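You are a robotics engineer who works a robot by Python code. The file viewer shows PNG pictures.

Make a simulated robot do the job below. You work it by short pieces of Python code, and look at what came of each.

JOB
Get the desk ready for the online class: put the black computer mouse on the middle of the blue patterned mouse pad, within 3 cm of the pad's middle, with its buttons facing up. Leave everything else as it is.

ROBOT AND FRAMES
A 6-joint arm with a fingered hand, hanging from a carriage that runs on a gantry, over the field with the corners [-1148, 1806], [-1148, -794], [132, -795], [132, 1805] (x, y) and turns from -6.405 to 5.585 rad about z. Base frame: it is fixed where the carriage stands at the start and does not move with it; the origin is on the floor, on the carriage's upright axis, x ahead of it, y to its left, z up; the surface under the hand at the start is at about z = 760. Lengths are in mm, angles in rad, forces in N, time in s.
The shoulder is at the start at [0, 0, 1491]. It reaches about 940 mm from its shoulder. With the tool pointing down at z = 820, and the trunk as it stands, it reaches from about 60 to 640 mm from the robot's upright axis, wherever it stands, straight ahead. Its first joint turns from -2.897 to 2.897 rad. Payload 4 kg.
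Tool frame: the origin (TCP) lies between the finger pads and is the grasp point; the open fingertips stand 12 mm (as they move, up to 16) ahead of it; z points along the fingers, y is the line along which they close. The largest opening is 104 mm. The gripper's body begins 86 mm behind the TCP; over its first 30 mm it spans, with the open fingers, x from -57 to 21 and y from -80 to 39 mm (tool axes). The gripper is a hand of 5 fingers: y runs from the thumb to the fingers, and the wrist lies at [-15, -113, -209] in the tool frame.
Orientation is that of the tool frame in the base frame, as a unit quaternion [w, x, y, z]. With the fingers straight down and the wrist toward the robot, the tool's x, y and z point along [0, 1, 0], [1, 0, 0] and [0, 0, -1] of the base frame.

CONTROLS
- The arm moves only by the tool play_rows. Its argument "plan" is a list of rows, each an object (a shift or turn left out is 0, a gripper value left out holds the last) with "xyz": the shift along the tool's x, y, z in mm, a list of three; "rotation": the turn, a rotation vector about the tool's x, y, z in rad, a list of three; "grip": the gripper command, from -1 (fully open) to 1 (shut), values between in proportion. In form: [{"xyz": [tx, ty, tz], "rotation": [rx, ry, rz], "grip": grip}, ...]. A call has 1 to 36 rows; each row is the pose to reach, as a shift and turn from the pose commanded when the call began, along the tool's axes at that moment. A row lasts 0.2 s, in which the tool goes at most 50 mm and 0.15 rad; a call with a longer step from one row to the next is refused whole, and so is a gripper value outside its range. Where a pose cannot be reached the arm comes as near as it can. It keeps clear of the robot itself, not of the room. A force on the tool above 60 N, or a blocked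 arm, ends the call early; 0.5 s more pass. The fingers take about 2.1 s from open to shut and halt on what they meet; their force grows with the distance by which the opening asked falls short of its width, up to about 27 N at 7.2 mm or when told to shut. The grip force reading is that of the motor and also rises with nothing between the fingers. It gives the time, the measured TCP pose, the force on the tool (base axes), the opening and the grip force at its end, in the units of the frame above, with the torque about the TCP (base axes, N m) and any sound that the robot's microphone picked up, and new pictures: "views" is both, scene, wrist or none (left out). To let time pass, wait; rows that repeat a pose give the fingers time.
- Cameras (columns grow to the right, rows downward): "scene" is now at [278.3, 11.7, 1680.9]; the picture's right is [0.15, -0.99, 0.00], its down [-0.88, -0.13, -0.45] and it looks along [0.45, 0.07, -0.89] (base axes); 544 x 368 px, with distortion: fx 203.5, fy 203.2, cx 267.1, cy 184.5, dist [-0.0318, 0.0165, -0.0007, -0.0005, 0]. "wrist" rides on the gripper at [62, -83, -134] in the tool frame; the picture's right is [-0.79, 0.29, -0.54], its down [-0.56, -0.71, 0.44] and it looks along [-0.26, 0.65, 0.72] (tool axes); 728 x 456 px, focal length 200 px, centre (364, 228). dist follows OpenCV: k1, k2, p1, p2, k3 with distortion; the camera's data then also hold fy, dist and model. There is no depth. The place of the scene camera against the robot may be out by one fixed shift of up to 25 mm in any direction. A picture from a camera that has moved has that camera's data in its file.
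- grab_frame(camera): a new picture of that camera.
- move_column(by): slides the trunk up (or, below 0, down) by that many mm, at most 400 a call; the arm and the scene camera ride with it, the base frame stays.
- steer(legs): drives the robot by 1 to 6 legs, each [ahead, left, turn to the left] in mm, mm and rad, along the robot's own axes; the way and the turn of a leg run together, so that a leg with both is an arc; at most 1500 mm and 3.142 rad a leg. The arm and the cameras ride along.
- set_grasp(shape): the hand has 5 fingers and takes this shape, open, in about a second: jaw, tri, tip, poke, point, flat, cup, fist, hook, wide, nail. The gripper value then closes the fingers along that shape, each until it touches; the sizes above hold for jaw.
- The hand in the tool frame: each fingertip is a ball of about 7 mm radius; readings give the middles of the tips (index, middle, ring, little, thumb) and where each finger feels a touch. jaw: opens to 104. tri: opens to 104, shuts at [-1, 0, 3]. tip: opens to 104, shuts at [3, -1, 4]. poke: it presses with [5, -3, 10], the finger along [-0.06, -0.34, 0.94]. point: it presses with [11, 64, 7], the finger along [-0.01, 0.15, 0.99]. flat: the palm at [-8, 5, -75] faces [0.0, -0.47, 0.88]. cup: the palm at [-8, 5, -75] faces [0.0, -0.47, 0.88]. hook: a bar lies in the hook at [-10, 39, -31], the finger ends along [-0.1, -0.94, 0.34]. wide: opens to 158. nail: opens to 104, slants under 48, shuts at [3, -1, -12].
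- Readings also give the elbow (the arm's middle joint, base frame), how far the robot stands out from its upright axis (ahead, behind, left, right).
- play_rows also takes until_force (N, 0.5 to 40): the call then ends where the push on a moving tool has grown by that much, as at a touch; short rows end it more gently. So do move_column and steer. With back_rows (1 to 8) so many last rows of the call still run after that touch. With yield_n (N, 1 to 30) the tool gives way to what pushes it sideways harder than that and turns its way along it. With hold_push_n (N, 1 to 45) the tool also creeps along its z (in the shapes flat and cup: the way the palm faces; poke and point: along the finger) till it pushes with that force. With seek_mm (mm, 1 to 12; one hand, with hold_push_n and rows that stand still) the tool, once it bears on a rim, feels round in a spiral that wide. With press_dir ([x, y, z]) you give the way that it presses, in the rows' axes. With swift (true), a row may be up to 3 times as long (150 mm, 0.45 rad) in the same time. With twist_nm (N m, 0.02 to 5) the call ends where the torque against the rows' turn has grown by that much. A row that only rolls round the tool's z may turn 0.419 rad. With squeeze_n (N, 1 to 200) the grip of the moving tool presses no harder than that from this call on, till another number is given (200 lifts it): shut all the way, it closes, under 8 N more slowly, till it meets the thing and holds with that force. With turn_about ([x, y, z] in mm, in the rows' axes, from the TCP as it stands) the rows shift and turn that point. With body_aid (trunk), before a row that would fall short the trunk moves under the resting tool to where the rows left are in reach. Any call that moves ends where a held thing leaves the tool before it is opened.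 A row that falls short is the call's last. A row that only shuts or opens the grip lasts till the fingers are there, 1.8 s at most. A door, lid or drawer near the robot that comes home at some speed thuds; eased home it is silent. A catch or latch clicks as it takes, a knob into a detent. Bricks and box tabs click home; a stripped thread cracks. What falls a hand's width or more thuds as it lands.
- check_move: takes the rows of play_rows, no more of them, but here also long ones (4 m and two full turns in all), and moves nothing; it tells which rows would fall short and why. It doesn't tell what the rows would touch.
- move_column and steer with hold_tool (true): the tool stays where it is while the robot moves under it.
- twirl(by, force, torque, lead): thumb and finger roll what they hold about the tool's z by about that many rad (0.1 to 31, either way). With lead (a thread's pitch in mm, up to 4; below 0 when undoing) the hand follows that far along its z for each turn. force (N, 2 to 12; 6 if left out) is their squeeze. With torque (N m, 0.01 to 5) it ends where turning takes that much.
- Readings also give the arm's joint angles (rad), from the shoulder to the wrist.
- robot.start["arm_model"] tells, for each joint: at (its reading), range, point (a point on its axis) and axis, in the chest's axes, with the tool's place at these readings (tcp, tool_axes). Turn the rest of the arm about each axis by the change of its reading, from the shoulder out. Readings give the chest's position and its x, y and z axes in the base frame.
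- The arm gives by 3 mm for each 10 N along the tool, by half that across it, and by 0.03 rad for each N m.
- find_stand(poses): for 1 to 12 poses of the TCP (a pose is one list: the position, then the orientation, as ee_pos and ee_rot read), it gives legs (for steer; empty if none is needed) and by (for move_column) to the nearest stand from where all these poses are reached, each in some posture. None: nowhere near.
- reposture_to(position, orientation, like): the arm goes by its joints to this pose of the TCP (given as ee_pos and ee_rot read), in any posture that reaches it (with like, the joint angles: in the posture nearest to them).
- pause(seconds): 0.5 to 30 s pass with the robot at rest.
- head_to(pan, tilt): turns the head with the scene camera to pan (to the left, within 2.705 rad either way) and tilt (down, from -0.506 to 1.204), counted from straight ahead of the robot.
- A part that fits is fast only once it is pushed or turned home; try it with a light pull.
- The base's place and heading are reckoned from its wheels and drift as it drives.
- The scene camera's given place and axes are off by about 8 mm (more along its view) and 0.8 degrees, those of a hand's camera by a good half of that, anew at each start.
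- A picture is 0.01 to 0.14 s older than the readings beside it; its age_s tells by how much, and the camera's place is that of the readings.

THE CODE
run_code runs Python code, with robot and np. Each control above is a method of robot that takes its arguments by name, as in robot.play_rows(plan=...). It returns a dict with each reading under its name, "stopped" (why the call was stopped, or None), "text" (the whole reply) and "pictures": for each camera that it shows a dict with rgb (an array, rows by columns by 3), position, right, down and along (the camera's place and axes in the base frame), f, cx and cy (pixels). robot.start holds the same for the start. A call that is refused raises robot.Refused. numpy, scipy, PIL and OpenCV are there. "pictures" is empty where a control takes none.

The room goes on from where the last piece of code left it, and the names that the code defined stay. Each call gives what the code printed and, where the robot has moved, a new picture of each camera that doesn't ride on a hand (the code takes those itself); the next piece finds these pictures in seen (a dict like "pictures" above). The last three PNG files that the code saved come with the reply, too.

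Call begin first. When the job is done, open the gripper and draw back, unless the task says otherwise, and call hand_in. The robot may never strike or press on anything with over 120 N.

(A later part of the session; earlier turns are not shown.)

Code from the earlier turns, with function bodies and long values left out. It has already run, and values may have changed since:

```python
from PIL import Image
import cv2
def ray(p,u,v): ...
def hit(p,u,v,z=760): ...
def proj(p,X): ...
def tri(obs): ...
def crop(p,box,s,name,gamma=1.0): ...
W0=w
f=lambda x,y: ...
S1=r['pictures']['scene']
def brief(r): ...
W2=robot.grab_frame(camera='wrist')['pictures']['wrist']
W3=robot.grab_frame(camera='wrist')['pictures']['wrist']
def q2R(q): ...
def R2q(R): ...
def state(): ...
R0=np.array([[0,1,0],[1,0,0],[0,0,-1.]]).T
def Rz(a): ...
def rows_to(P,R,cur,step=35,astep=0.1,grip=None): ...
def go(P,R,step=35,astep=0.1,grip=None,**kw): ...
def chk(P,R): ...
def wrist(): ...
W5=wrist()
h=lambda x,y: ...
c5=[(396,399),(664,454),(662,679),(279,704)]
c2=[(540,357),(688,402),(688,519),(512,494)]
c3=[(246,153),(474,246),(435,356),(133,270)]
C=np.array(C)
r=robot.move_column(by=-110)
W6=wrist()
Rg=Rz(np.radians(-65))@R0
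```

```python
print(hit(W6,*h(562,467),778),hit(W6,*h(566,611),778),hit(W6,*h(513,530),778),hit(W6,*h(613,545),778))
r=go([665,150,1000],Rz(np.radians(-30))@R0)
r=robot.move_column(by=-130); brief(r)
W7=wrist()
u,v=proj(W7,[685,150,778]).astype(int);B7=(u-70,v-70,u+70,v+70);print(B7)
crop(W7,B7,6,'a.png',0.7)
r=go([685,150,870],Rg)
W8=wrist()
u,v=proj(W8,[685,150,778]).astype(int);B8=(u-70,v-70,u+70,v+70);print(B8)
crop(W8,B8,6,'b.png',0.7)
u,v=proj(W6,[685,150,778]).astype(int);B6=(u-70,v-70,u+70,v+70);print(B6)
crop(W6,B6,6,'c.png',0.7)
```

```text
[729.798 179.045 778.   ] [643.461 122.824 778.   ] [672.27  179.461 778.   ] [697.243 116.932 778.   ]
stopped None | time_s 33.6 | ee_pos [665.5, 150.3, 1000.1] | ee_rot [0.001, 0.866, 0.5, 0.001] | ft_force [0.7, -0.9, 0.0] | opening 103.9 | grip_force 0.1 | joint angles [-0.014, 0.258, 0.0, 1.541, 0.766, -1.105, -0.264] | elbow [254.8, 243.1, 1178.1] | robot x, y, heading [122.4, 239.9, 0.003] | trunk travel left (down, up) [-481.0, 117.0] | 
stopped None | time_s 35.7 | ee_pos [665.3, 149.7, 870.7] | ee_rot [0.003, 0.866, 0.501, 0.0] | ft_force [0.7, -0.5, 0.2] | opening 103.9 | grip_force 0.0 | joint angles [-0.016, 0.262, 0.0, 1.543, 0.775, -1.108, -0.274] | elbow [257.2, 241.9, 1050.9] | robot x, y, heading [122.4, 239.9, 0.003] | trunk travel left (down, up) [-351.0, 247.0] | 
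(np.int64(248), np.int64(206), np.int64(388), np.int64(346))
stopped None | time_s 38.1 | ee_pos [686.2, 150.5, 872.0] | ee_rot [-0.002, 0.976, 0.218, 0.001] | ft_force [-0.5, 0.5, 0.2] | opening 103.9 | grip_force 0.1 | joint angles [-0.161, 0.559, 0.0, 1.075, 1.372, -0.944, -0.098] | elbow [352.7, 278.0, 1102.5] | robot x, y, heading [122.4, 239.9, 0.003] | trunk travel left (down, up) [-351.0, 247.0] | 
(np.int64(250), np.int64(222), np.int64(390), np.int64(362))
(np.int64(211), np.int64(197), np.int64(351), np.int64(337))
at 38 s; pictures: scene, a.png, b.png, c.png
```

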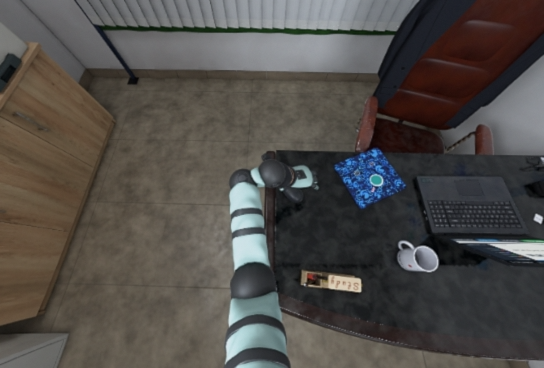

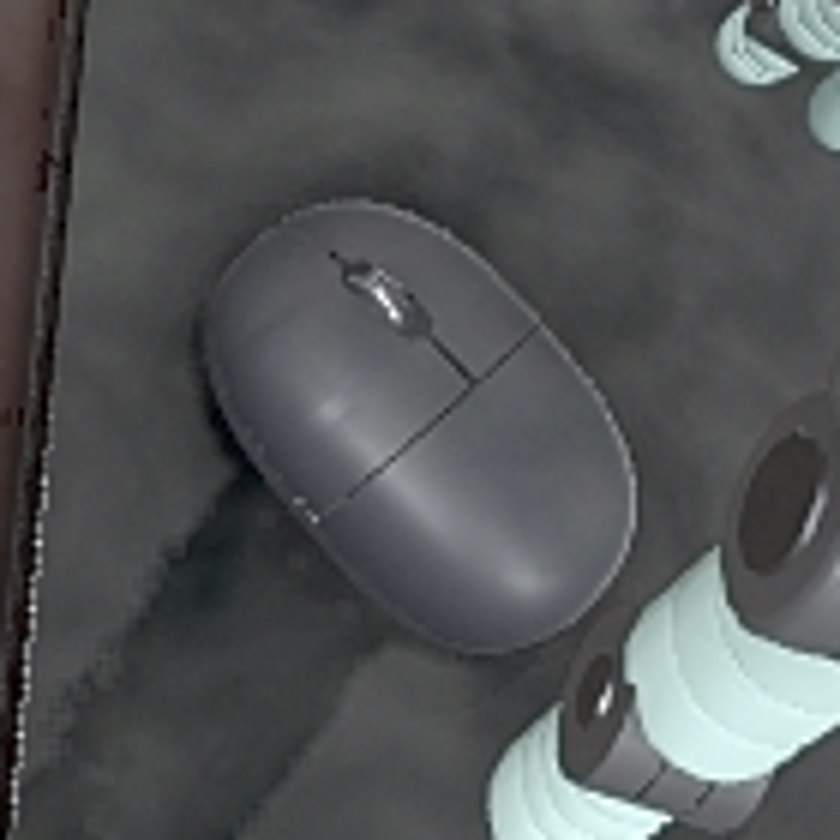

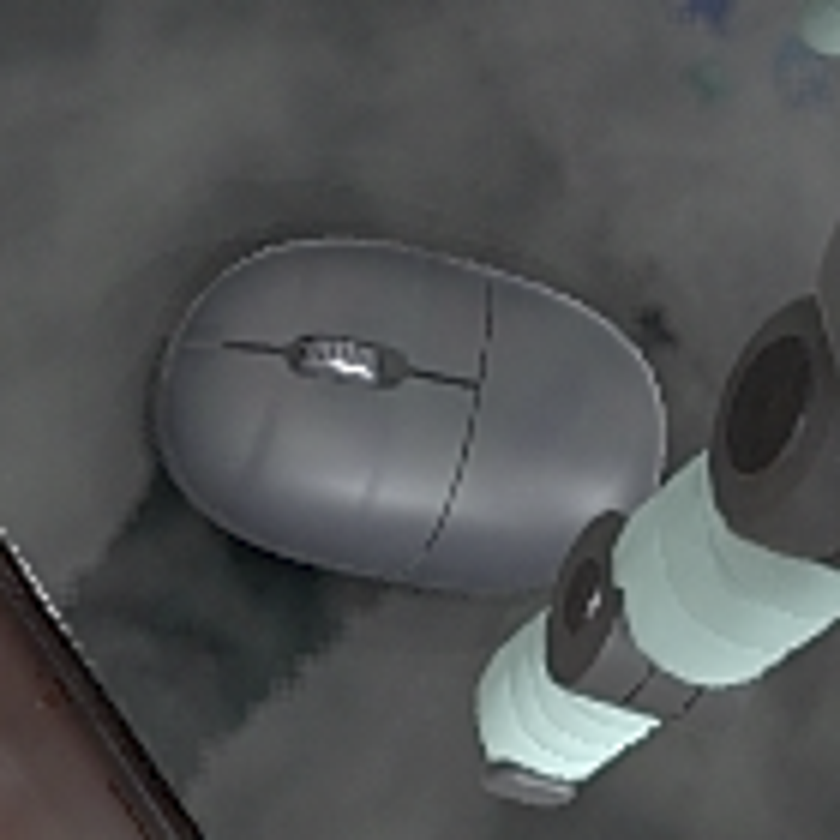

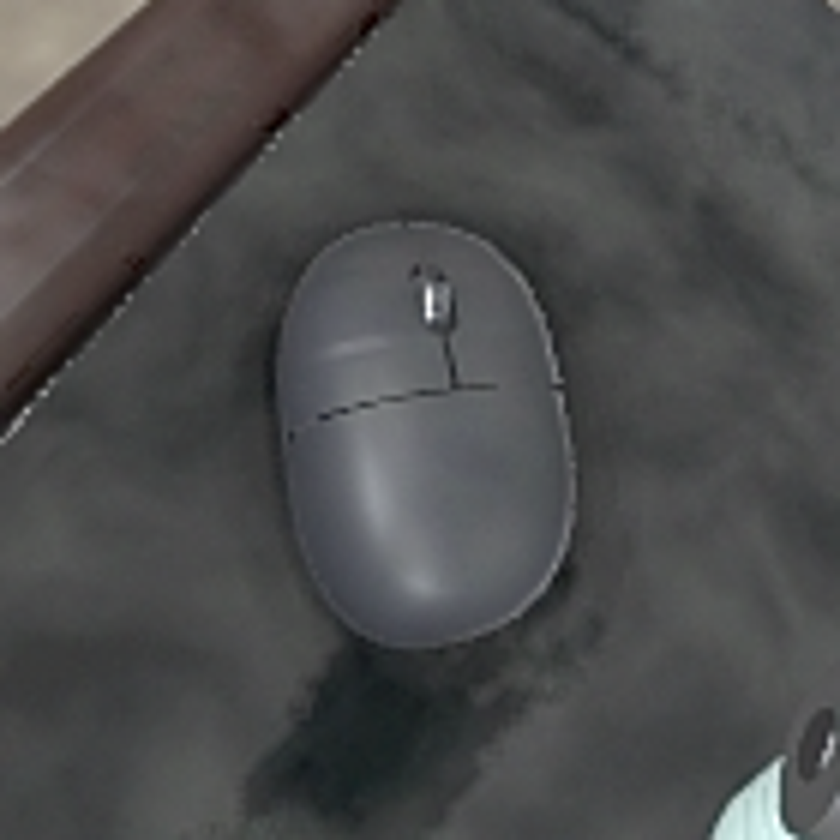

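```python
def z6(B,x,y,s=6): return (B[0]+(x+.5)/s-.5,B[1]+(y+.5)/s-.5)
for n,a,b,c in [('T',(476,382),(481,386),(455,388)),('wf',(347,266),(288,354),(428,266)),('wr',(425,334),(405,372),(443,333))]:
    print(n,tri([(W7,*z6(B7,*a)),(W8,*z6(B8,*b)),(W6,*z6(B6,*c))]))
o7=[(350,200),(290,215),(235,260),(205,320),(210,380),(245,455),(310,535),(380,610),(440,648),(490,655),(560,632),(615,575),(636,505),(622,430),(580,365),(540,320),(470,250),(410,210)]
o8=[(340,239),(270,247),(205,290),(165,355),(157,420),(180,490),(240,543),(330,575),(420,592),(500,597),(666,440),(652,375),(610,322),(550,290),(490,269),(410,247)]
o6=[(410,221),(350,235),(300,282),(277,350),(279,420),(290,510),(315,590),(360,637),(410,649),(480,633),(540,590),(572,530),(575,470),(562,385),(540,305),(505,255),(460,228)]
from scipy.optimize import least_squares
from scipy.spatial import ConvexHull
def model(x):
    cx,cy,th,a,b,z0,zm,hh,e=x
    t=np.linspace(0,2*np.pi,90,endpoint=False)
    sp=lambda v,k:np.sign(v)*np.abs(v)**k
    pts=[]
    for ph in np.linspace(0,np.pi/2,12):
        s=np.cos(ph)**0.8
        pts.append(np.c_[a*s*sp(np.cos(t),e),b*s*sp(np.sin(t),e),np.full(90,z0+zm+(hh-zm)*np.sin(ph)**0.8)])
    pts.append(np.c_[a*.95*sp(np.cos(t),e),b*.95*sp(np.sin(t),e),np.full(90,z0)])
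    P=np.vstack(pts)@Rz(th).T+[cx,cy,0]
    return P
def pr(p,P):
    X=P-p['position'];d=X@p['along']
    return np.c_[p['cx']+p['f']*(X@p['right'])/d,p['cy']+p['f']*(X@p['down'])/d]
def res(x):
    P=model(x);out=[]
    for p_,B,o in [(W7,B7,o7),(W8,B8,o8),(W6,B6,o6)]:
        H=ConvexHull(pr(p_,P)).equations
        q=np.array([z6(B,*k) for k in o])
        out+=list((q@H[:,:2].T+H[:,2]).max(1))
    out+=[(x[6]-8)*0.2,(x[5]-763)*0.05,(x[7]-33)*0.05]
    return out
s=least_squares(res,[685,150,0.5,50,31,762,8,33,0.8],diff_step=1e-4)
print(s.x,np.degrees(s.x[2]),np.std(s.fun))
```

```text
T (array([686.119, 150.445, 805.054]), [array([0.5, 0.3]), array([-0.5,  0.7]), array([ 0.5, -0.3])])
wf (array([711.497, 170.864, 795.237]), [array([0.6, 0.1]), array([-0.4,  0.1]), array([-0.2, -0.1])])
wr (array([696.308, 159.07 , 802.465]), [array([ 0.3, -0.1]), array([-0.4,  0.6]), array([ 0.3, -0.1])])
[685.719 150.091   0.699  49.354  30.225 769.503   8.489  36.692   0.758] 40.0422034663984 0.455276443180222
at 38 s; pictures: none, as the robot has not moved
```

```python
print(hit(W6,*h(400,570),769),hit(W6,*h(500,460),769))
Rg=Rz(np.radians(-50.5))@R0
M=np.array([685.7,150.1,0])
G=M+Rg[:,0]*2
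r=go([G[0],G[1],830],Rg,step=20)
W9=wrist()
im=W9['rgb'].copy()
im=cv2.resize(im,None,fx=2,fy=2,interpolation=cv2.INTER_CUBIC)
q=pr(W9,model(s.x));hl=q[ConvexHull(q).vertices]
cv2.polylines(im,[np.round(hl*2+.5).astype(np.int32)],True,(255,0,0),1)
Image.fromarray(im).save('w.png')
print(r['fingertips'])
chk([G[0],G[1],775],Rg)
```

```text
[625.325 215.946 769.   ] [713.747 216.271 769.   ]
stopped None | time_s 40.4 | ee_pos [687.6, 149.1, 829.0] | ee_rot [-0.002, 0.941, 0.338, 0.0] | ft_force [-0.2, -0.6, 0.0] | opening 103.9 | grip_force 0.0 | joint angles [-0.106, 0.422, 0.0, 1.157, 1.002, -0.932, -0.012] | elbow [308.9, 259.5, 1074.3] | robot x, y, heading [122.4, 239.9, 0.003] | trunk travel left (down, up) [-351.0, 247.0] | 
[[11.7, 58.0, 2.8], [-9.9, 58.6, 4.1], [-30.5, 58.6, 0.4], [-55.1, 55.1, -18.0], [-0.3, -58.7, 1.4]]
every row is in reach
fingertips at the last pose, as now bent (base frame): [[732.0, 114.0, 772.0], [716.0, 100.0, 771.0], [700.0, 87.0, 775.0], [679.0, 75.0, 794.0], [649.0, 198.0, 773.0]]
at 41 s; pictures: scene, w.png
```

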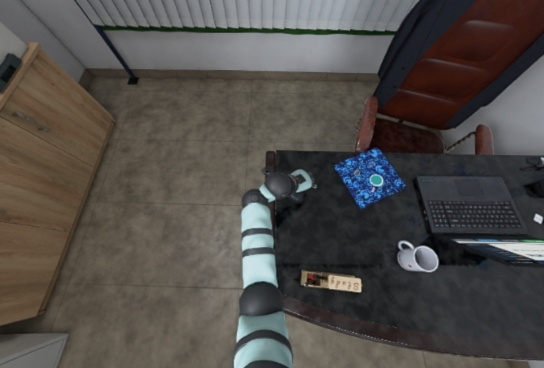

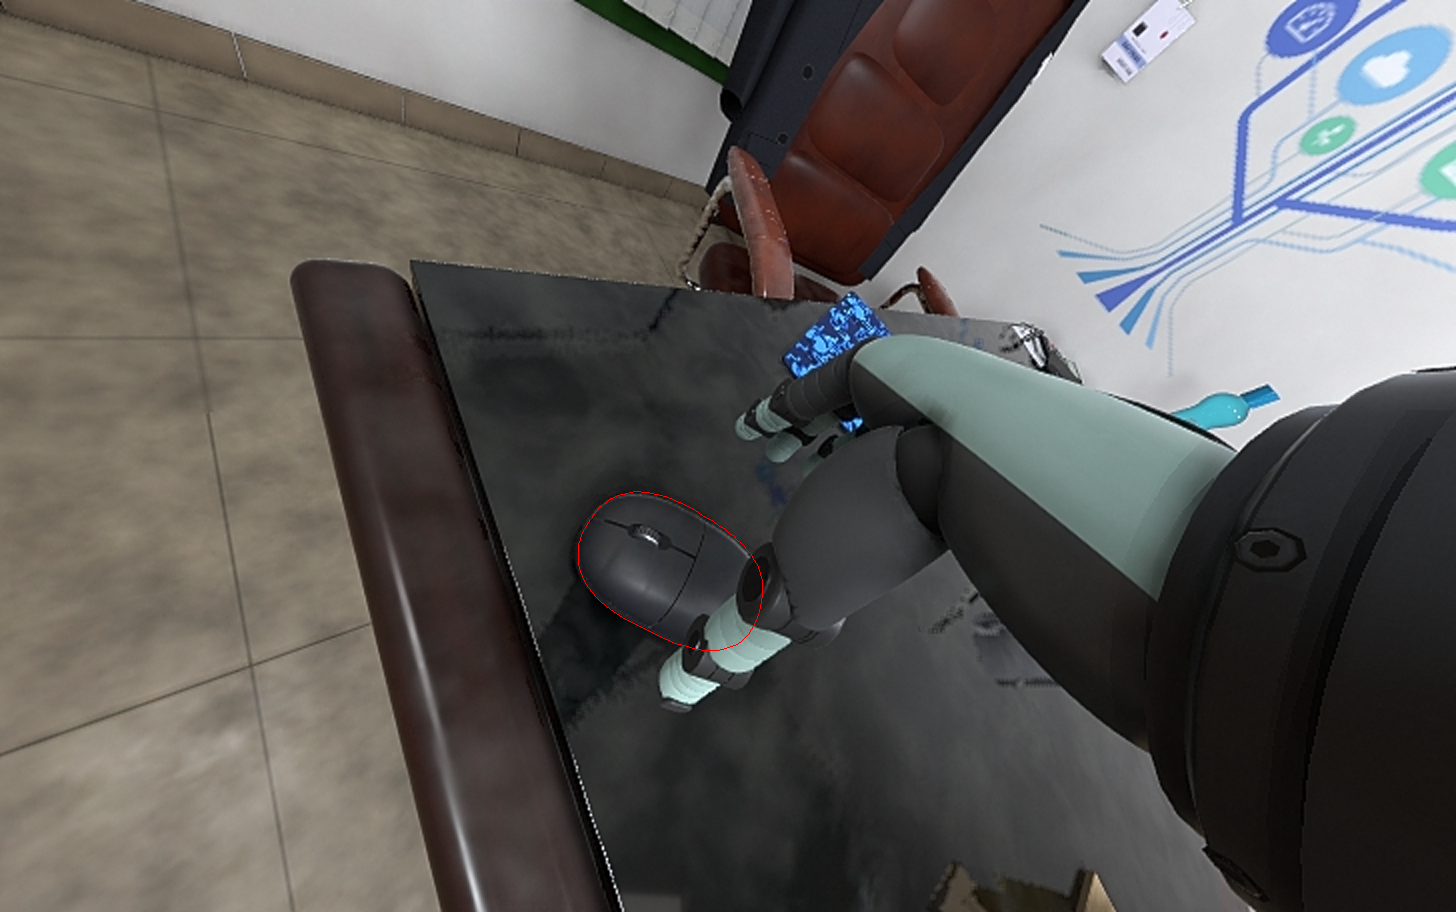

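```python
r=robot.play_rows(plan=[{'grip':-0.72}]*2); brief(r); print(r['fingertips'])
r=go([G[0],G[1],798],Rg,step=8,until_force=4)
r=go([G[0],G[1],768],Rg,step=2,until_force=3)
print(r['text'])
W10=wrist(); crop(W10,(200,100,520,400),3,'w.png',0.7)
```

```text
stopped None | time_s 42.2 | ee_pos [687.4, 149.1, 828.9] | ee_rot [-0.002, 0.941, 0.338, 0.0] | ft_force [-0.1, 0.2, -0.1] | opening 87.1 | grip_force 0.0 | joint angles [-0.106, 0.422, 0.0, 1.157, 1.004, -0.932, -0.012] | elbow [308.9, 259.5, 1074.3] | robot x, y, heading [122.4, 239.9, 0.003] | trunk travel left (down, up) [-351.0, 247.0] | 
[[9.6, 45.9, 6.0], [-10.0, 48.3, 3.8], [-30.4, 52.5, -0.7], [-53.1, 48.1, -15.6], [0.4, -39.4, 5.4]]
stopped None | time_s 44.4 | ee_pos [687.7, 153.1, 797.4] | ee_rot [0.004, 0.941, 0.338, -0.002] | ft_force [0.2, -1.7, 0.6] | opening 90.6 | grip_force 0.0 | joint angles [-0.108, 0.421, 0.0, 1.051, 0.902, -0.862, 0.12] | elbow [311.2, 259.5, 1071.4] | robot x, y, heading [122.4, 239.9, 0.003] | trunk travel left (down, up) [-351.0, 247.0] | 
stopped stopped in row 15: the force on the tool changed by as much as was asked; the commanded pose now lies on the row's line, as far along as the tool got | time_s 48.6 | ee_pos [686.4, 150.8, 771.5] | ee_rot [0.0, 0.941, 0.337, 0.0] | ft_force [0.8, -1.2, -0.4] | opening 90.5 | grip_force 0.1 | joint angles [-0.089, 0.424, 0.0, 0.958, 0.803, -0.806, 0.225] | elbow [307.2, 255.4, 1075.0] | robot x, y, heading [122.4, 239.9, 0.003] | trunk travel left (down, up) [-351.0, 247.0] | 
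time_s: 48.6
ee_pos: [686.4, 150.8, 771.5]
ee_rot: [0.0, 0.941, 0.337, 0.0]
ft_force: [0.8, -1.2, -0.4]
wrist_torque: [-0.04, -0.03, 0.02]
opening: 90.5
grip_force: 0.1
shape: jaw
fingertips: [[10.2, 51.1, 3.7], [-9.3, 52.8, 4.4], [-30.4, 52.5, -0.7], [-53.1, 48.1, -15.6], [0.4, -52.5, 3.5]]
touch: [-, [-9.8, 52.8, 12.1], -, -, -]
joint angles: [-0.089, 0.424, 0.0, 0.958, 0.803, -0.806, 0.225]
elbow: [307.2, 255.4, 1075.0]
joints allow a turn about the tool's z of: [0.349, -1.745]
trunk travel left (down, up): [-351.0, 247.0]
robot x, y, heading: [122.4, 239.9, 0.003]
stands out: [616.0, 94.0, 94.0, 174.0]
chest position: [123.1, 240.1, 1401.3]
chest axes: [[1.0, 0.0026, 0.0], [-0.0026, 1.0, 0.0], [0.0, 0.0, 1.0]]
head pan, tilt: [0.0, 1.199]
stopped in row 15: the force on the tool changed by as much as was asked; the commanded pose now lies on the row's line, as far along as the tool got
at 49 s; pictures: scene, w.png
```

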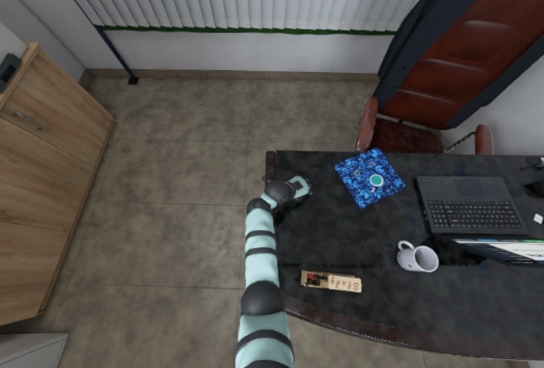

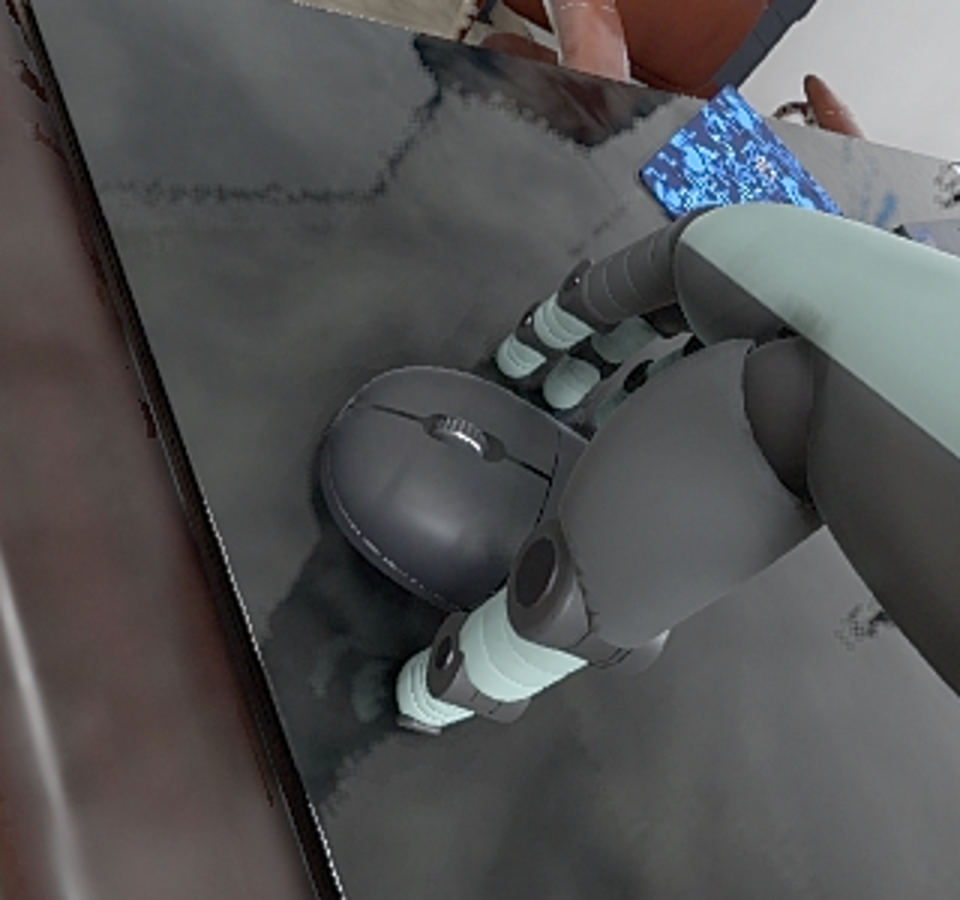

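```python
r=robot.play_rows(plan=[{'xyz':[0,0,-2]},{'xyz':[0,0,-4]},{'xyz':[0,0,-4]}]); brief(r)
for g in [-0.55,-0.42]:
    r=robot.play_rows(plan=[{'grip':g}]*3,squeeze_n=10); brief(r); print(r['fingertips'],r.get('touch'))
W11=wrist(); crop(W11,(200,100,520,400),3,'w.png',0.7)
```

```text
stopped None | time_s 50.1 | ee_pos [686.5, 150.3, 775.8] | ee_rot [-0.001, 0.941, 0.337, 0.0] | ft_force [-0.6, 0.3, -0.2] | opening 90.5 | grip_force 0.1 | joint angles [-0.091, 0.422, 0.0, 0.977, 0.817, -0.82, 0.208] | elbow [310.5, 259.5, 1073.7] | robot x, y, heading [122.4, 239.9, 0.003] | trunk travel left (down, up) [-351.0, 247.0] | 
stopped None | time_s 51.2 | ee_pos [686.5, 150.1, 775.8] | ee_rot [-0.001, 0.941, 0.337, 0.0] | ft_force [-0.3, 0.2, 0.3] | opening 82.9 | grip_force 0.1 | joint angles [-0.091, 0.422, 0.0, 0.977, 0.817, -0.82, 0.208] | elbow [310.5, 259.5, 1073.7] | robot x, y, heading [122.4, 239.9, 0.003] | trunk travel left (down, up) [-351.0, 247.0] | 
[[10.5, 46.7, 4.0], [-9.5, 48.2, 4.3], [-30.3, 47.4, -0.3], [-53.1, 46.4, -13.8], [0.4, -47.9, 3.4]] None
stopped None | time_s 52.6 | ee_pos [686.5, 150.1, 775.8] | ee_rot [-0.001, 0.941, 0.337, 0.0] | ft_force [-0.9, 0.5, 0.2] | opening 75.8 | grip_force 0.1 | joint angles [-0.091, 0.422, 0.0, 0.977, 0.817, -0.82, 0.208] | elbow [310.5, 259.5, 1073.7] | robot x, y, heading [122.4, 239.9, 0.003] | trunk travel left (down, up) [-351.0, 247.0] | 
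[[8.5, 42.5, 3.6], [-10.5, 43.9, 4.2], [-30.0, 43.6, 0.0], [-52.3, 41.8, -12.2], [0.4, -44.6, 3.8]] None
at 53 s; pictures: scene, w.png
```

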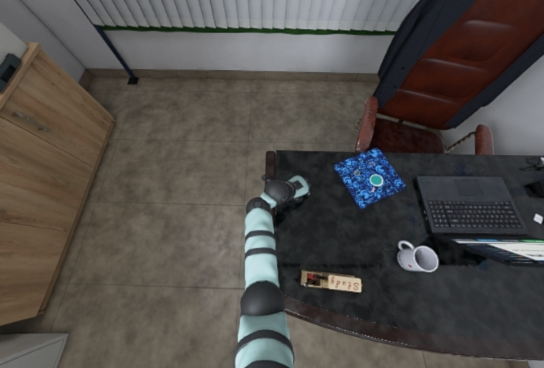

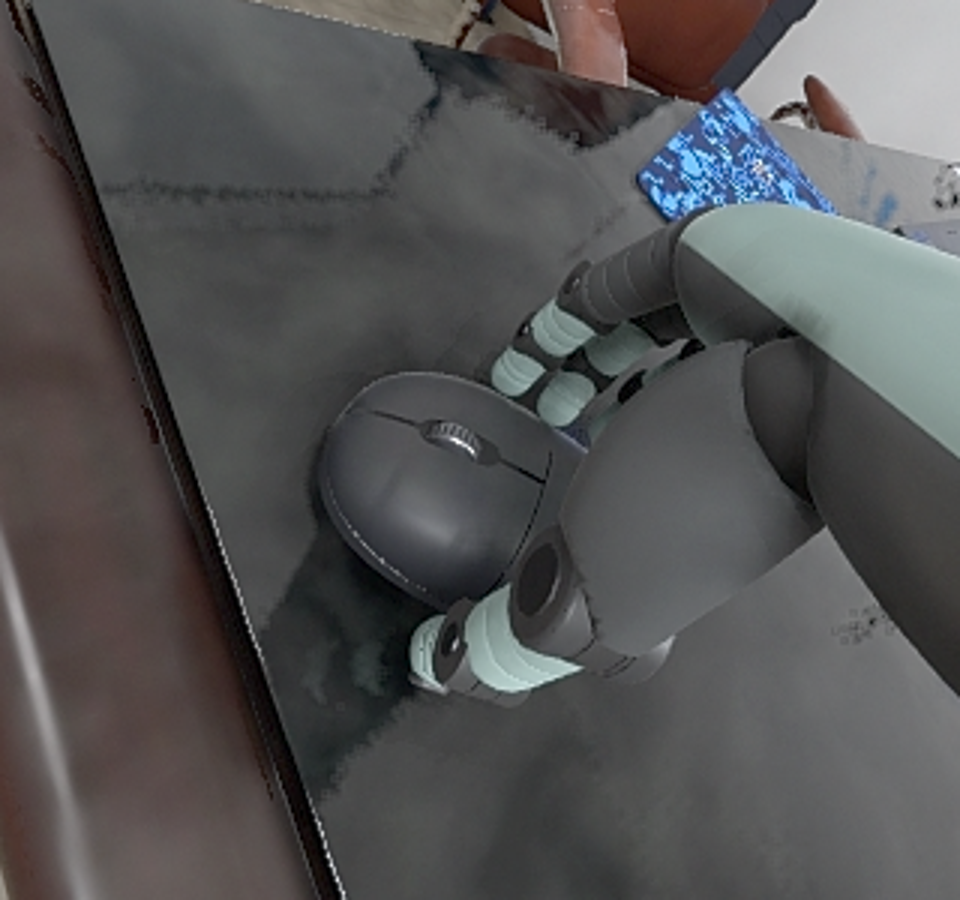

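```python
r=robot.play_rows(plan=[{'grip':-0.3},{'grip':-0.2},{'grip':-0.1},{'grip':0.1},{'grip':1},{'grip':1}],squeeze_n=10); print(r['text'])
W11=wrist(); crop(W11,(200,100,520,400),3,'w.png',0.7)
```

```text
time_s: 55.0
ee_pos: [686.5, 150.0, 775.7]
ee_rot: [-0.001, 0.941, 0.337, 0.0]
ft_force: [-0.2, -0.2, 0.2]
mean force: [0.04, -0.06, 0.09]
wrist_torque: [0.02, -0.01, 0.01]
opening: 54.8
grip_force: 9.7
shape: jaw
fingertips: [[9.0, 35.2, 3.9], [-10.1, 35.7, 3.4], [-29.0, 33.8, -0.5], [-49.4, 29.7, -11.3], [0.1, -34.7, 3.5]]
touch: [[8.0, 30.4, 4.3], [-10.0, 31.3, 4.4], [-26.7, 29.1, 2.7], -, [-0.2, -28.4, 4.4]]
joint angles: [-0.091, 0.422, 0.0, 0.976, 0.817, -0.82, 0.208]
elbow: [311.5, 257.8, 1073.9]
joints allow a turn about the tool's z of: [0.524, -1.745]
trunk travel left (down, up): [-351.0, 247.0]
robot x, y, heading: [122.4, 239.9, 0.003]
stands out: [614.0, 94.0, 94.0, 163.0]
chest position: [123.1, 240.1, 1401.4]
chest axes: [[1.0, 0.0026, 0.0], [-0.0026, 1.0, 0.0], [0.0, 0.0, 1.0]]
head pan, tilt: [0.0, 1.199]
at 55 s; pictures: scene, w.png
```

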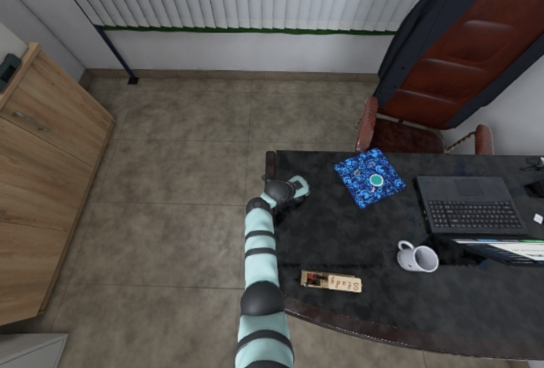

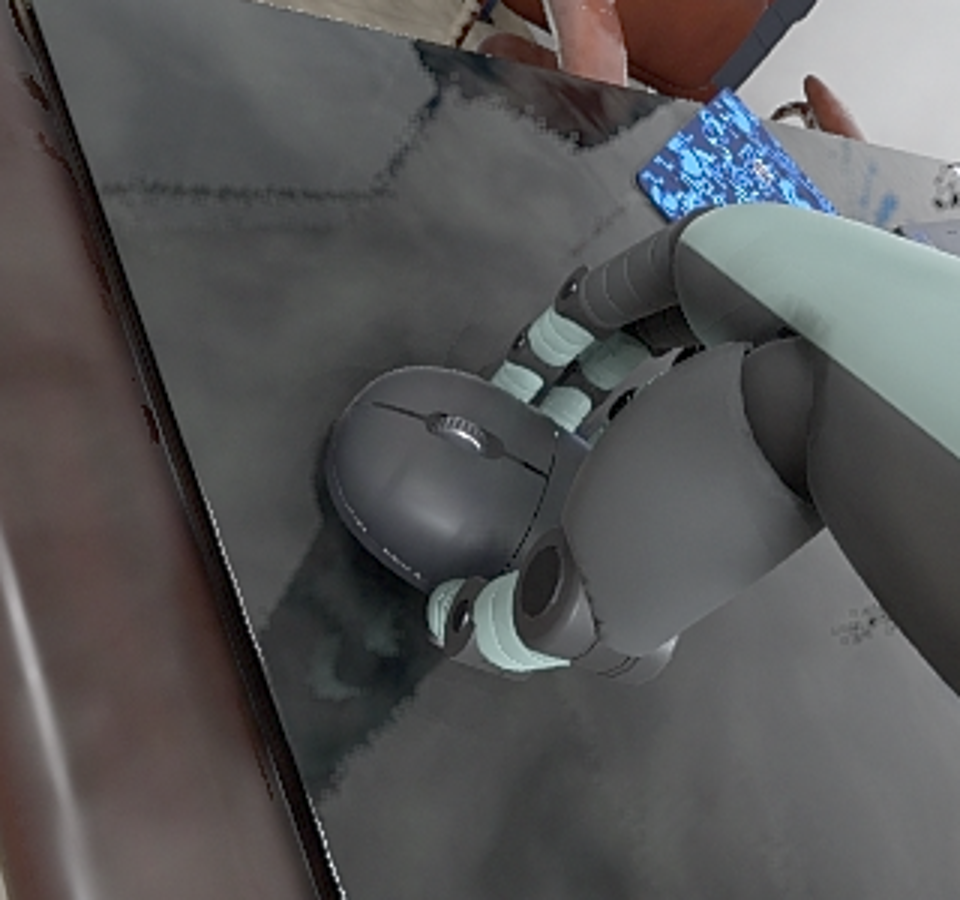

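```python
r=robot.play_rows(plan=[{'xyz':[0,0,-z]} for z in [2,5,9,14,20,25,25]]); brief(r)
r=robot.pause(seconds=1.5); print(r['text'])
W12=wrist(); crop(W12,(200,100,520,400),3,'w.png',0.7)
```

```text
stopped None | time_s 56.6 | ee_pos [686.6, 151.5, 800.2] | ee_rot [-0.001, 0.941, 0.337, 0.0] | ft_force [-1.3, 0.2, -1.8] | opening 54.6 | grip_force 10.0 | joint angles [-0.099, 0.414, 0.0, 1.075, 0.902, -0.88, 0.108] | elbow [306.9, 260.4, 1074.0] | robot x, y, heading [122.4, 239.9, 0.003] | trunk travel left (down, up) [-351.0, 247.0] | 
time_s: 58.1
ee_pos: [686.5, 151.3, 799.8]
ee_rot: [-0.001, 0.941, 0.337, 0.0]
ft_force: [0.7, 0.0, 0.1]
mean force: [-0.13, 0.03, -1.05]
wrist_torque: [0.01, -0.02, 0.03]
opening: 54.6
grip_force: 10.3
shape: jaw
fingertips: [[9.0, 35.2, 3.9], [-10.1, 35.7, 3.4], [-29.1, 32.8, 0.4], [-49.4, 29.7, -11.3], [0.1, -34.7, 3.5]]
touch: [[8.4, 30.0, 4.5], [-10.2, 31.4, 3.7], [-26.9, 28.1, 2.9], -, [-0.1, -28.7, 3.7]]
joint angles: [-0.099, 0.414, 0.0, 1.073, 0.901, -0.878, 0.108]
elbow: [306.9, 260.4, 1074.0]
trunk travel left (down, up): [-351.0, 247.0]
robot x, y, heading: [122.4, 239.9, 0.003]
stands out: [614.0, 94.0, 96.0, 163.0]
chest position: [123.0, 240.1, 1401.4]
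chest axes: [[1.0, 0.0026, -0.0001], [-0.0026, 1.0, 0.0], [0.0001, 0.0, 1.0]]
head pan, tilt: [0.0, 1.199]
at 58 s; pictures: scene, w.png
```

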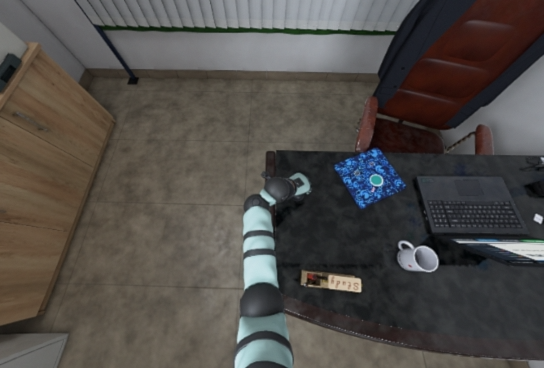

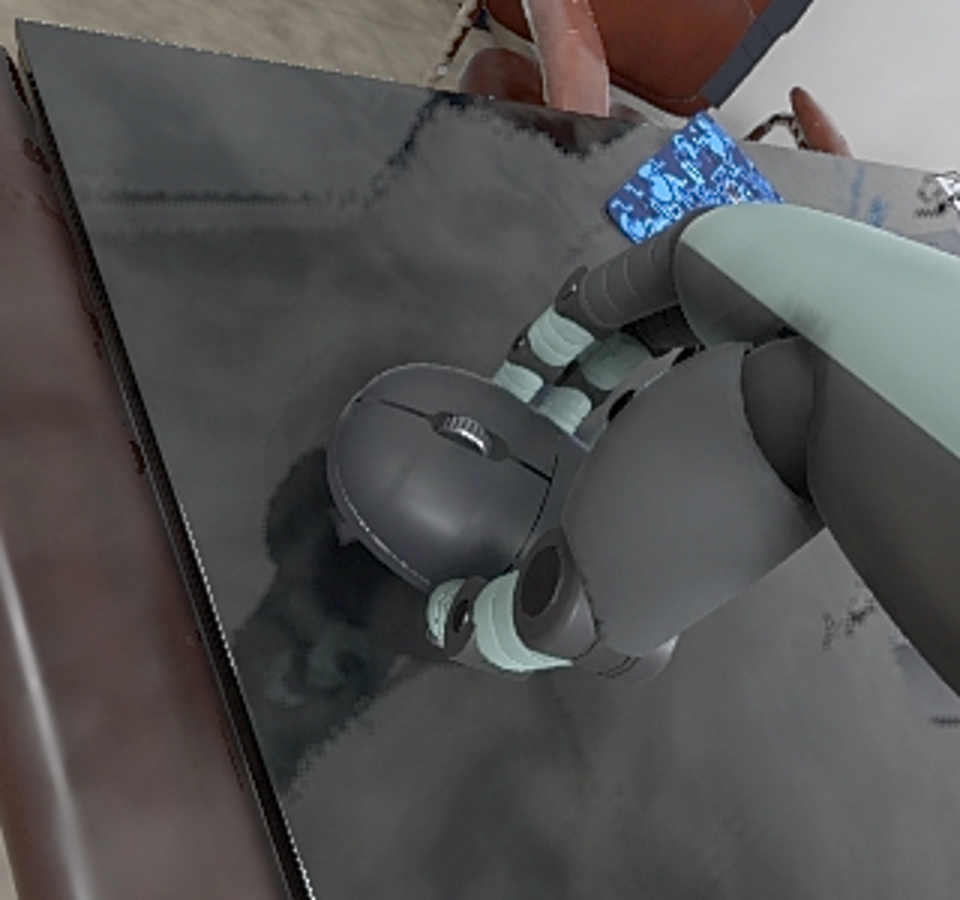

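```python
r=go([686,150,835],Rg,step=10)
r=robot.steer(legs=[[0,-300,0]]); brief(r); print(r.get('touch'))
S6=r['pictures']['scene']
W13=wrist(); crop(W13,(0,0,728,456),2,'w.png',0.8)
chk([773,-196,830],Rg)
chk([773,-196,775],Rg)
```

```text
stopped None | time_s 60.0 | ee_pos [686.2, 148.3, 836.5] | ee_rot [-0.001, 0.941, 0.337, 0.0] | ft_force [-0.7, 0.6, -0.1] | opening 54.6 | grip_force 9.9 | joint angles [-0.11, 0.421, 0.0, 1.183, 1.035, -0.946, -0.049] | elbow [309.9, 261.8, 1073.8] | robot x, y, heading [122.4, 239.9, 0.003] | trunk travel left (down, up) [-351.0, 247.0] | 
stopped stopped in leg 1: the held thing left the tool; the commanded pose is now the measured one | time_s 62.4 | ee_pos [687.1, 30.6, 836.7] | ee_rot [-0.001, 0.941, 0.337, 0.0] | ft_force [0.0, 1.4, -0.6] | opening 0.0 | grip_force 0.7 | joint angles [-0.11, 0.422, 0.0, 1.185, 1.038, -0.946, -0.052] | elbow [309.0, 142.9, 1074.4] | robot x, y, heading [119.4, 123.1, 0.0] | trunk travel left (down, up) [-351.0, 247.0] | 
None
would fall short: row 3 (row 3: the arm is stretched; short by 21.0 mm and 0.0 rad; the last pose is in reach with the trunk moved by -150.0 mm; with body_aid the robot looks for a place from which the rows are in reach)
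fingertips at the last pose, as now bent (base frame): [[779.0, -195.0, 826.0], [766.0, -204.0, 827.0], [753.0, -215.0, 829.0], [741.0, -228.0, 843.0], [768.0, -192.0, 828.0]]
would fall short: row 3 (row 3: the arm is stretched; short by 63.0 mm and 0.0 rad; the last pose is in reach with the trunk moved by -200.0 mm; with body_aid the robot looks for a place from which the rows are in reach)
fingertips at the last pose, as now bent (base frame): [[779.0, -195.0, 771.0], [766.0, -204.0, 772.0], [753.0, -215.0, 774.0], [741.0, -228.0, 788.0], [768.0, -193.0, 773.0]]
at 63 s; pictures: scene, w.png
```

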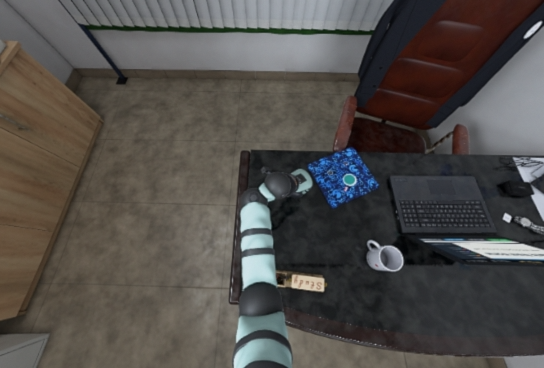

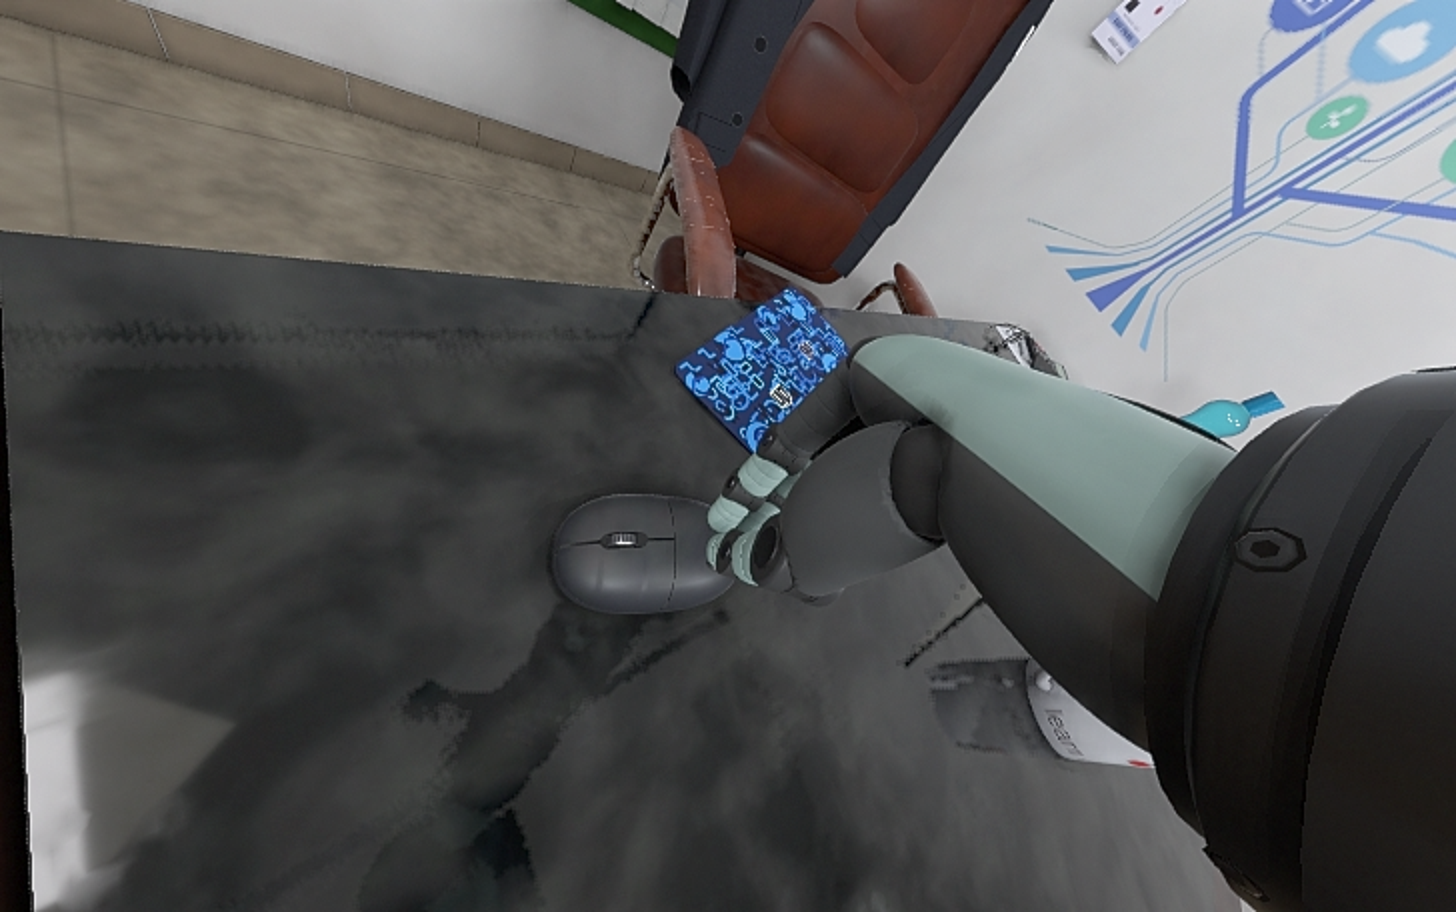

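```python
print(hit(W13,*h(552,555),778),hit(W13,*h(675,539),805),hit(W13,*h(602,541),795))
r=go([687,30,900],Rg,step=20)
r=robot.set_grasp(shape='tri'); print(r['text'])
r=robot.steer(legs=[[10,-130,0]]); brief(r)
r=go([680,10,960],Rz(np.radians(-20))@R0,step=30)
r=robot.move_column(by=-80); brief(r)
W14=wrist(); crop(W14,(0,0,728,456),2,'w.png',0.8)
```

```text
[713.557  79.178 778.   ] [696.673  32.926 805.   ] [709.161  62.076 795.   ]
stopped None | time_s 65.2 | ee_pos [686.8, 30.8, 900.6] | ee_rot [-0.001, 0.941, 0.337, 0.0] | ft_force [-0.2, 0.2, 0.2] | opening 0.0 | grip_force 9.6 | joint angles [-0.127, 0.48, 0.0, 1.325, 1.33, -1.019, -0.38] | elbow [328.4, 150.0, 1084.3] | robot x, y, heading [119.4, 123.1, 0.0] | trunk travel left (down, up) [-351.0, 247.0] | 
time_s: 66.1
ee_pos: [687.1, 30.7, 900.6]
ee_rot: [-0.001, 0.941, 0.337, 0.0]
ft_force: [0.1, -0.3, 0.8]
wrist_torque: [0.0, 0.03, 0.0]
opening: 98.0
grip_force: 0.0
shape: tri
fingertips: [[11.5, 54.2, 4.0], [-9.8, 56.2, 5.2], [-25.9, -9.2, -52.2], [-40.7, -12.4, -58.4], [-0.4, -54.2, 2.8]]
joint angles: [-0.127, 0.48, 0.0, 1.323, 1.33, -1.019, -0.38]
elbow: [327.5, 148.5, 1086.5]
trunk travel left (down, up): [-351.0, 247.0]
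robot x, y, heading: [119.4, 123.1, 0.0]
stands out: [616.0, 94.0, 107.0, 163.0]
chest position: [123.7, 122.4, 1401.0]
chest axes: [[1.0, 0.0026, 0.0], [-0.0026, 1.0, 0.0], [0.0, 0.0, 1.0]]
head pan, tilt: [0.0, 1.199]
stopped None | time_s 67.6 | ee_pos [691.7, -98.2, 901.2] | ee_rot [-0.001, 0.941, 0.337, 0.0] | ft_force [0.1, 0.0, -0.5] | opening 97.2 | grip_force 0.0 | joint angles [-0.127, 0.48, 0.0, 1.323, 1.33, -1.019, -0.38] | elbow [332.5, 21.2, 1085.3] | robot x, y, heading [128.2, -4.2, 0.007] | trunk travel left (down, up) [-351.0, 247.0] | 
stopped None | time_s 69.9 | ee_pos [679.4, 9.9, 958.8] | ee_rot [0.001, 0.819, 0.574, 0.0] | ft_force [0.0, -0.5, -0.9] | opening 97.2 | grip_force 0.0 | joint angles [-0.271, 0.435, 0.0, 1.644, 1.457, -1.211, -0.932] | elbow [314.2, 44.0, 1075.3] | robot x, y, heading [128.2, -4.7, 0.007] | trunk travel left (down, up) [-351.0, 247.0] | 
stopped None | time_s 71.4 | ee_pos [679.3, 10.8, 880.2] | ee_rot [0.0, 0.819, 0.574, 0.001] | ft_force [-0.5, 0.5, -0.8] | opening 97.2 | grip_force 0.0 | joint angles [-0.269, 0.436, 0.0, 1.644, 1.459, -1.211, -0.934] | elbow [315.8, 43.0, 995.3] | robot x, y, heading [128.2, -4.7, 0.007] | trunk travel left (down, up) [-271.0, 327.0] |
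at 71 s; pictures: scene, w.png
```

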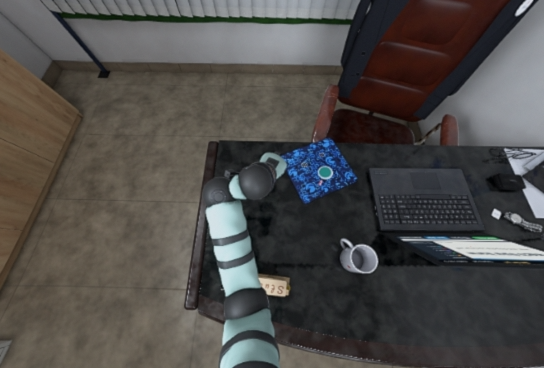

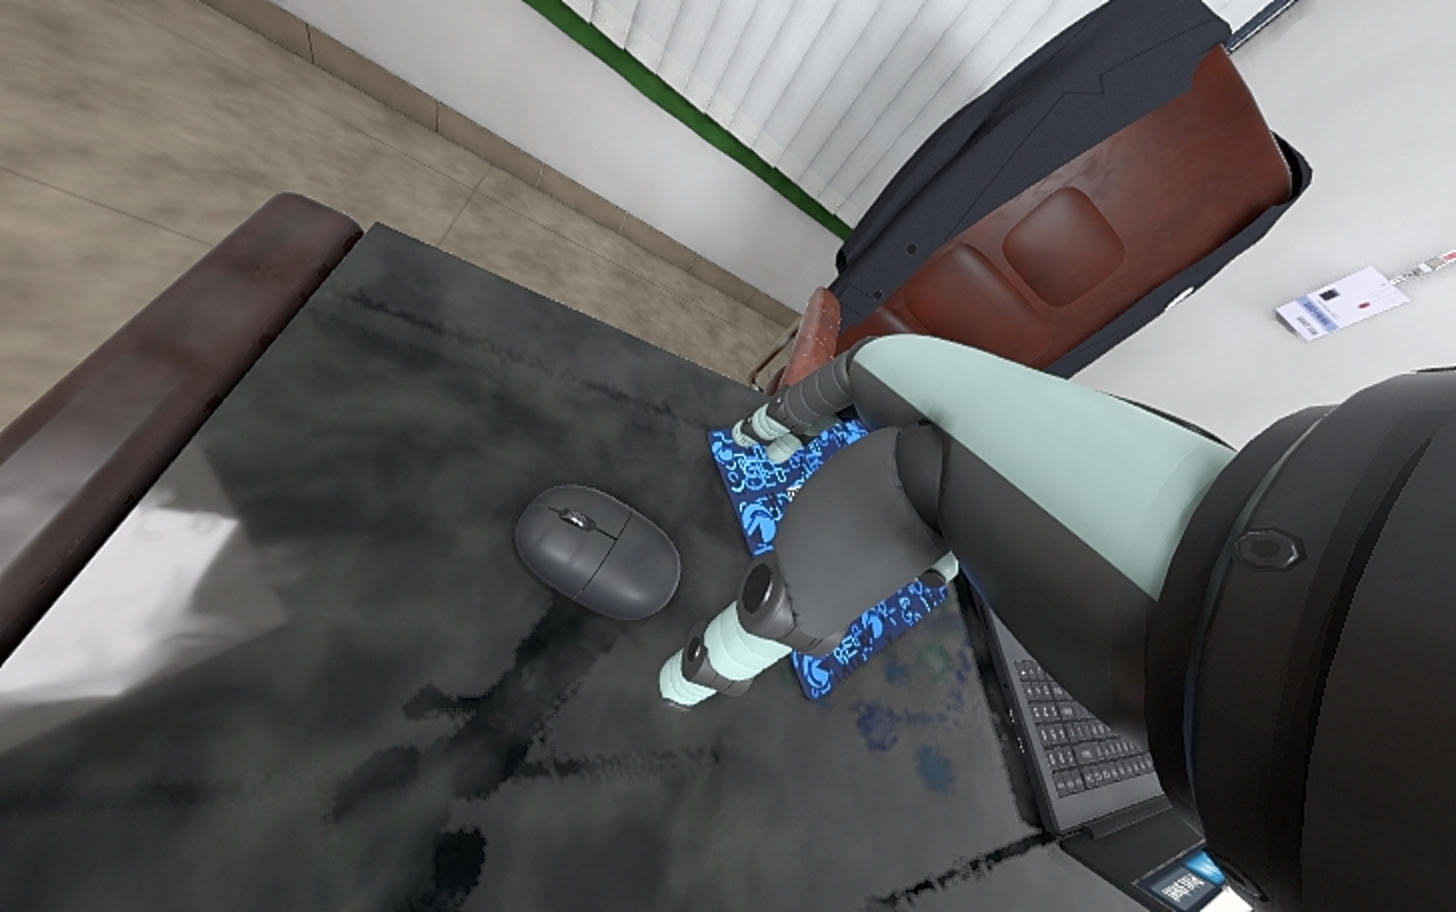

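```python
crop(S6,(250,250,350,310),10,'a.png')
crop(S1,(190,290,290,368),10,'b.png')
crop(W0,(240,280,410,410),6,'c.png')
Rg2=Rz(np.radians(-23))@R0
chk([697,33,772],Rg2)
chk([773,-196,775],Rg2)
print(hit(W14,*h(617,539),805),hit(W14,*h(559,511),795))
```

```text
every row is in reach
fingertips at the last pose, as now bent (base frame): [[752.0, 22.0, 769.0], [748.0, 1.0, 769.0], [681.0, 12.0, 829.0], [672.0, -1.0, 833.0], [643.0, 57.0, 771.0]]
every row is in reach
fingertips at the last pose, as now bent (base frame): [[828.0, -207.0, 772.0], [824.0, -228.0, 772.0], [756.0, -217.0, 831.0], [747.0, -230.0, 836.0], [719.0, -172.0, 774.0]]
[697.21   33.896 805.   ] [709.963  64.8   795.   ]
at 75 s; pictures: scene, a.png, b.png, c.png
```

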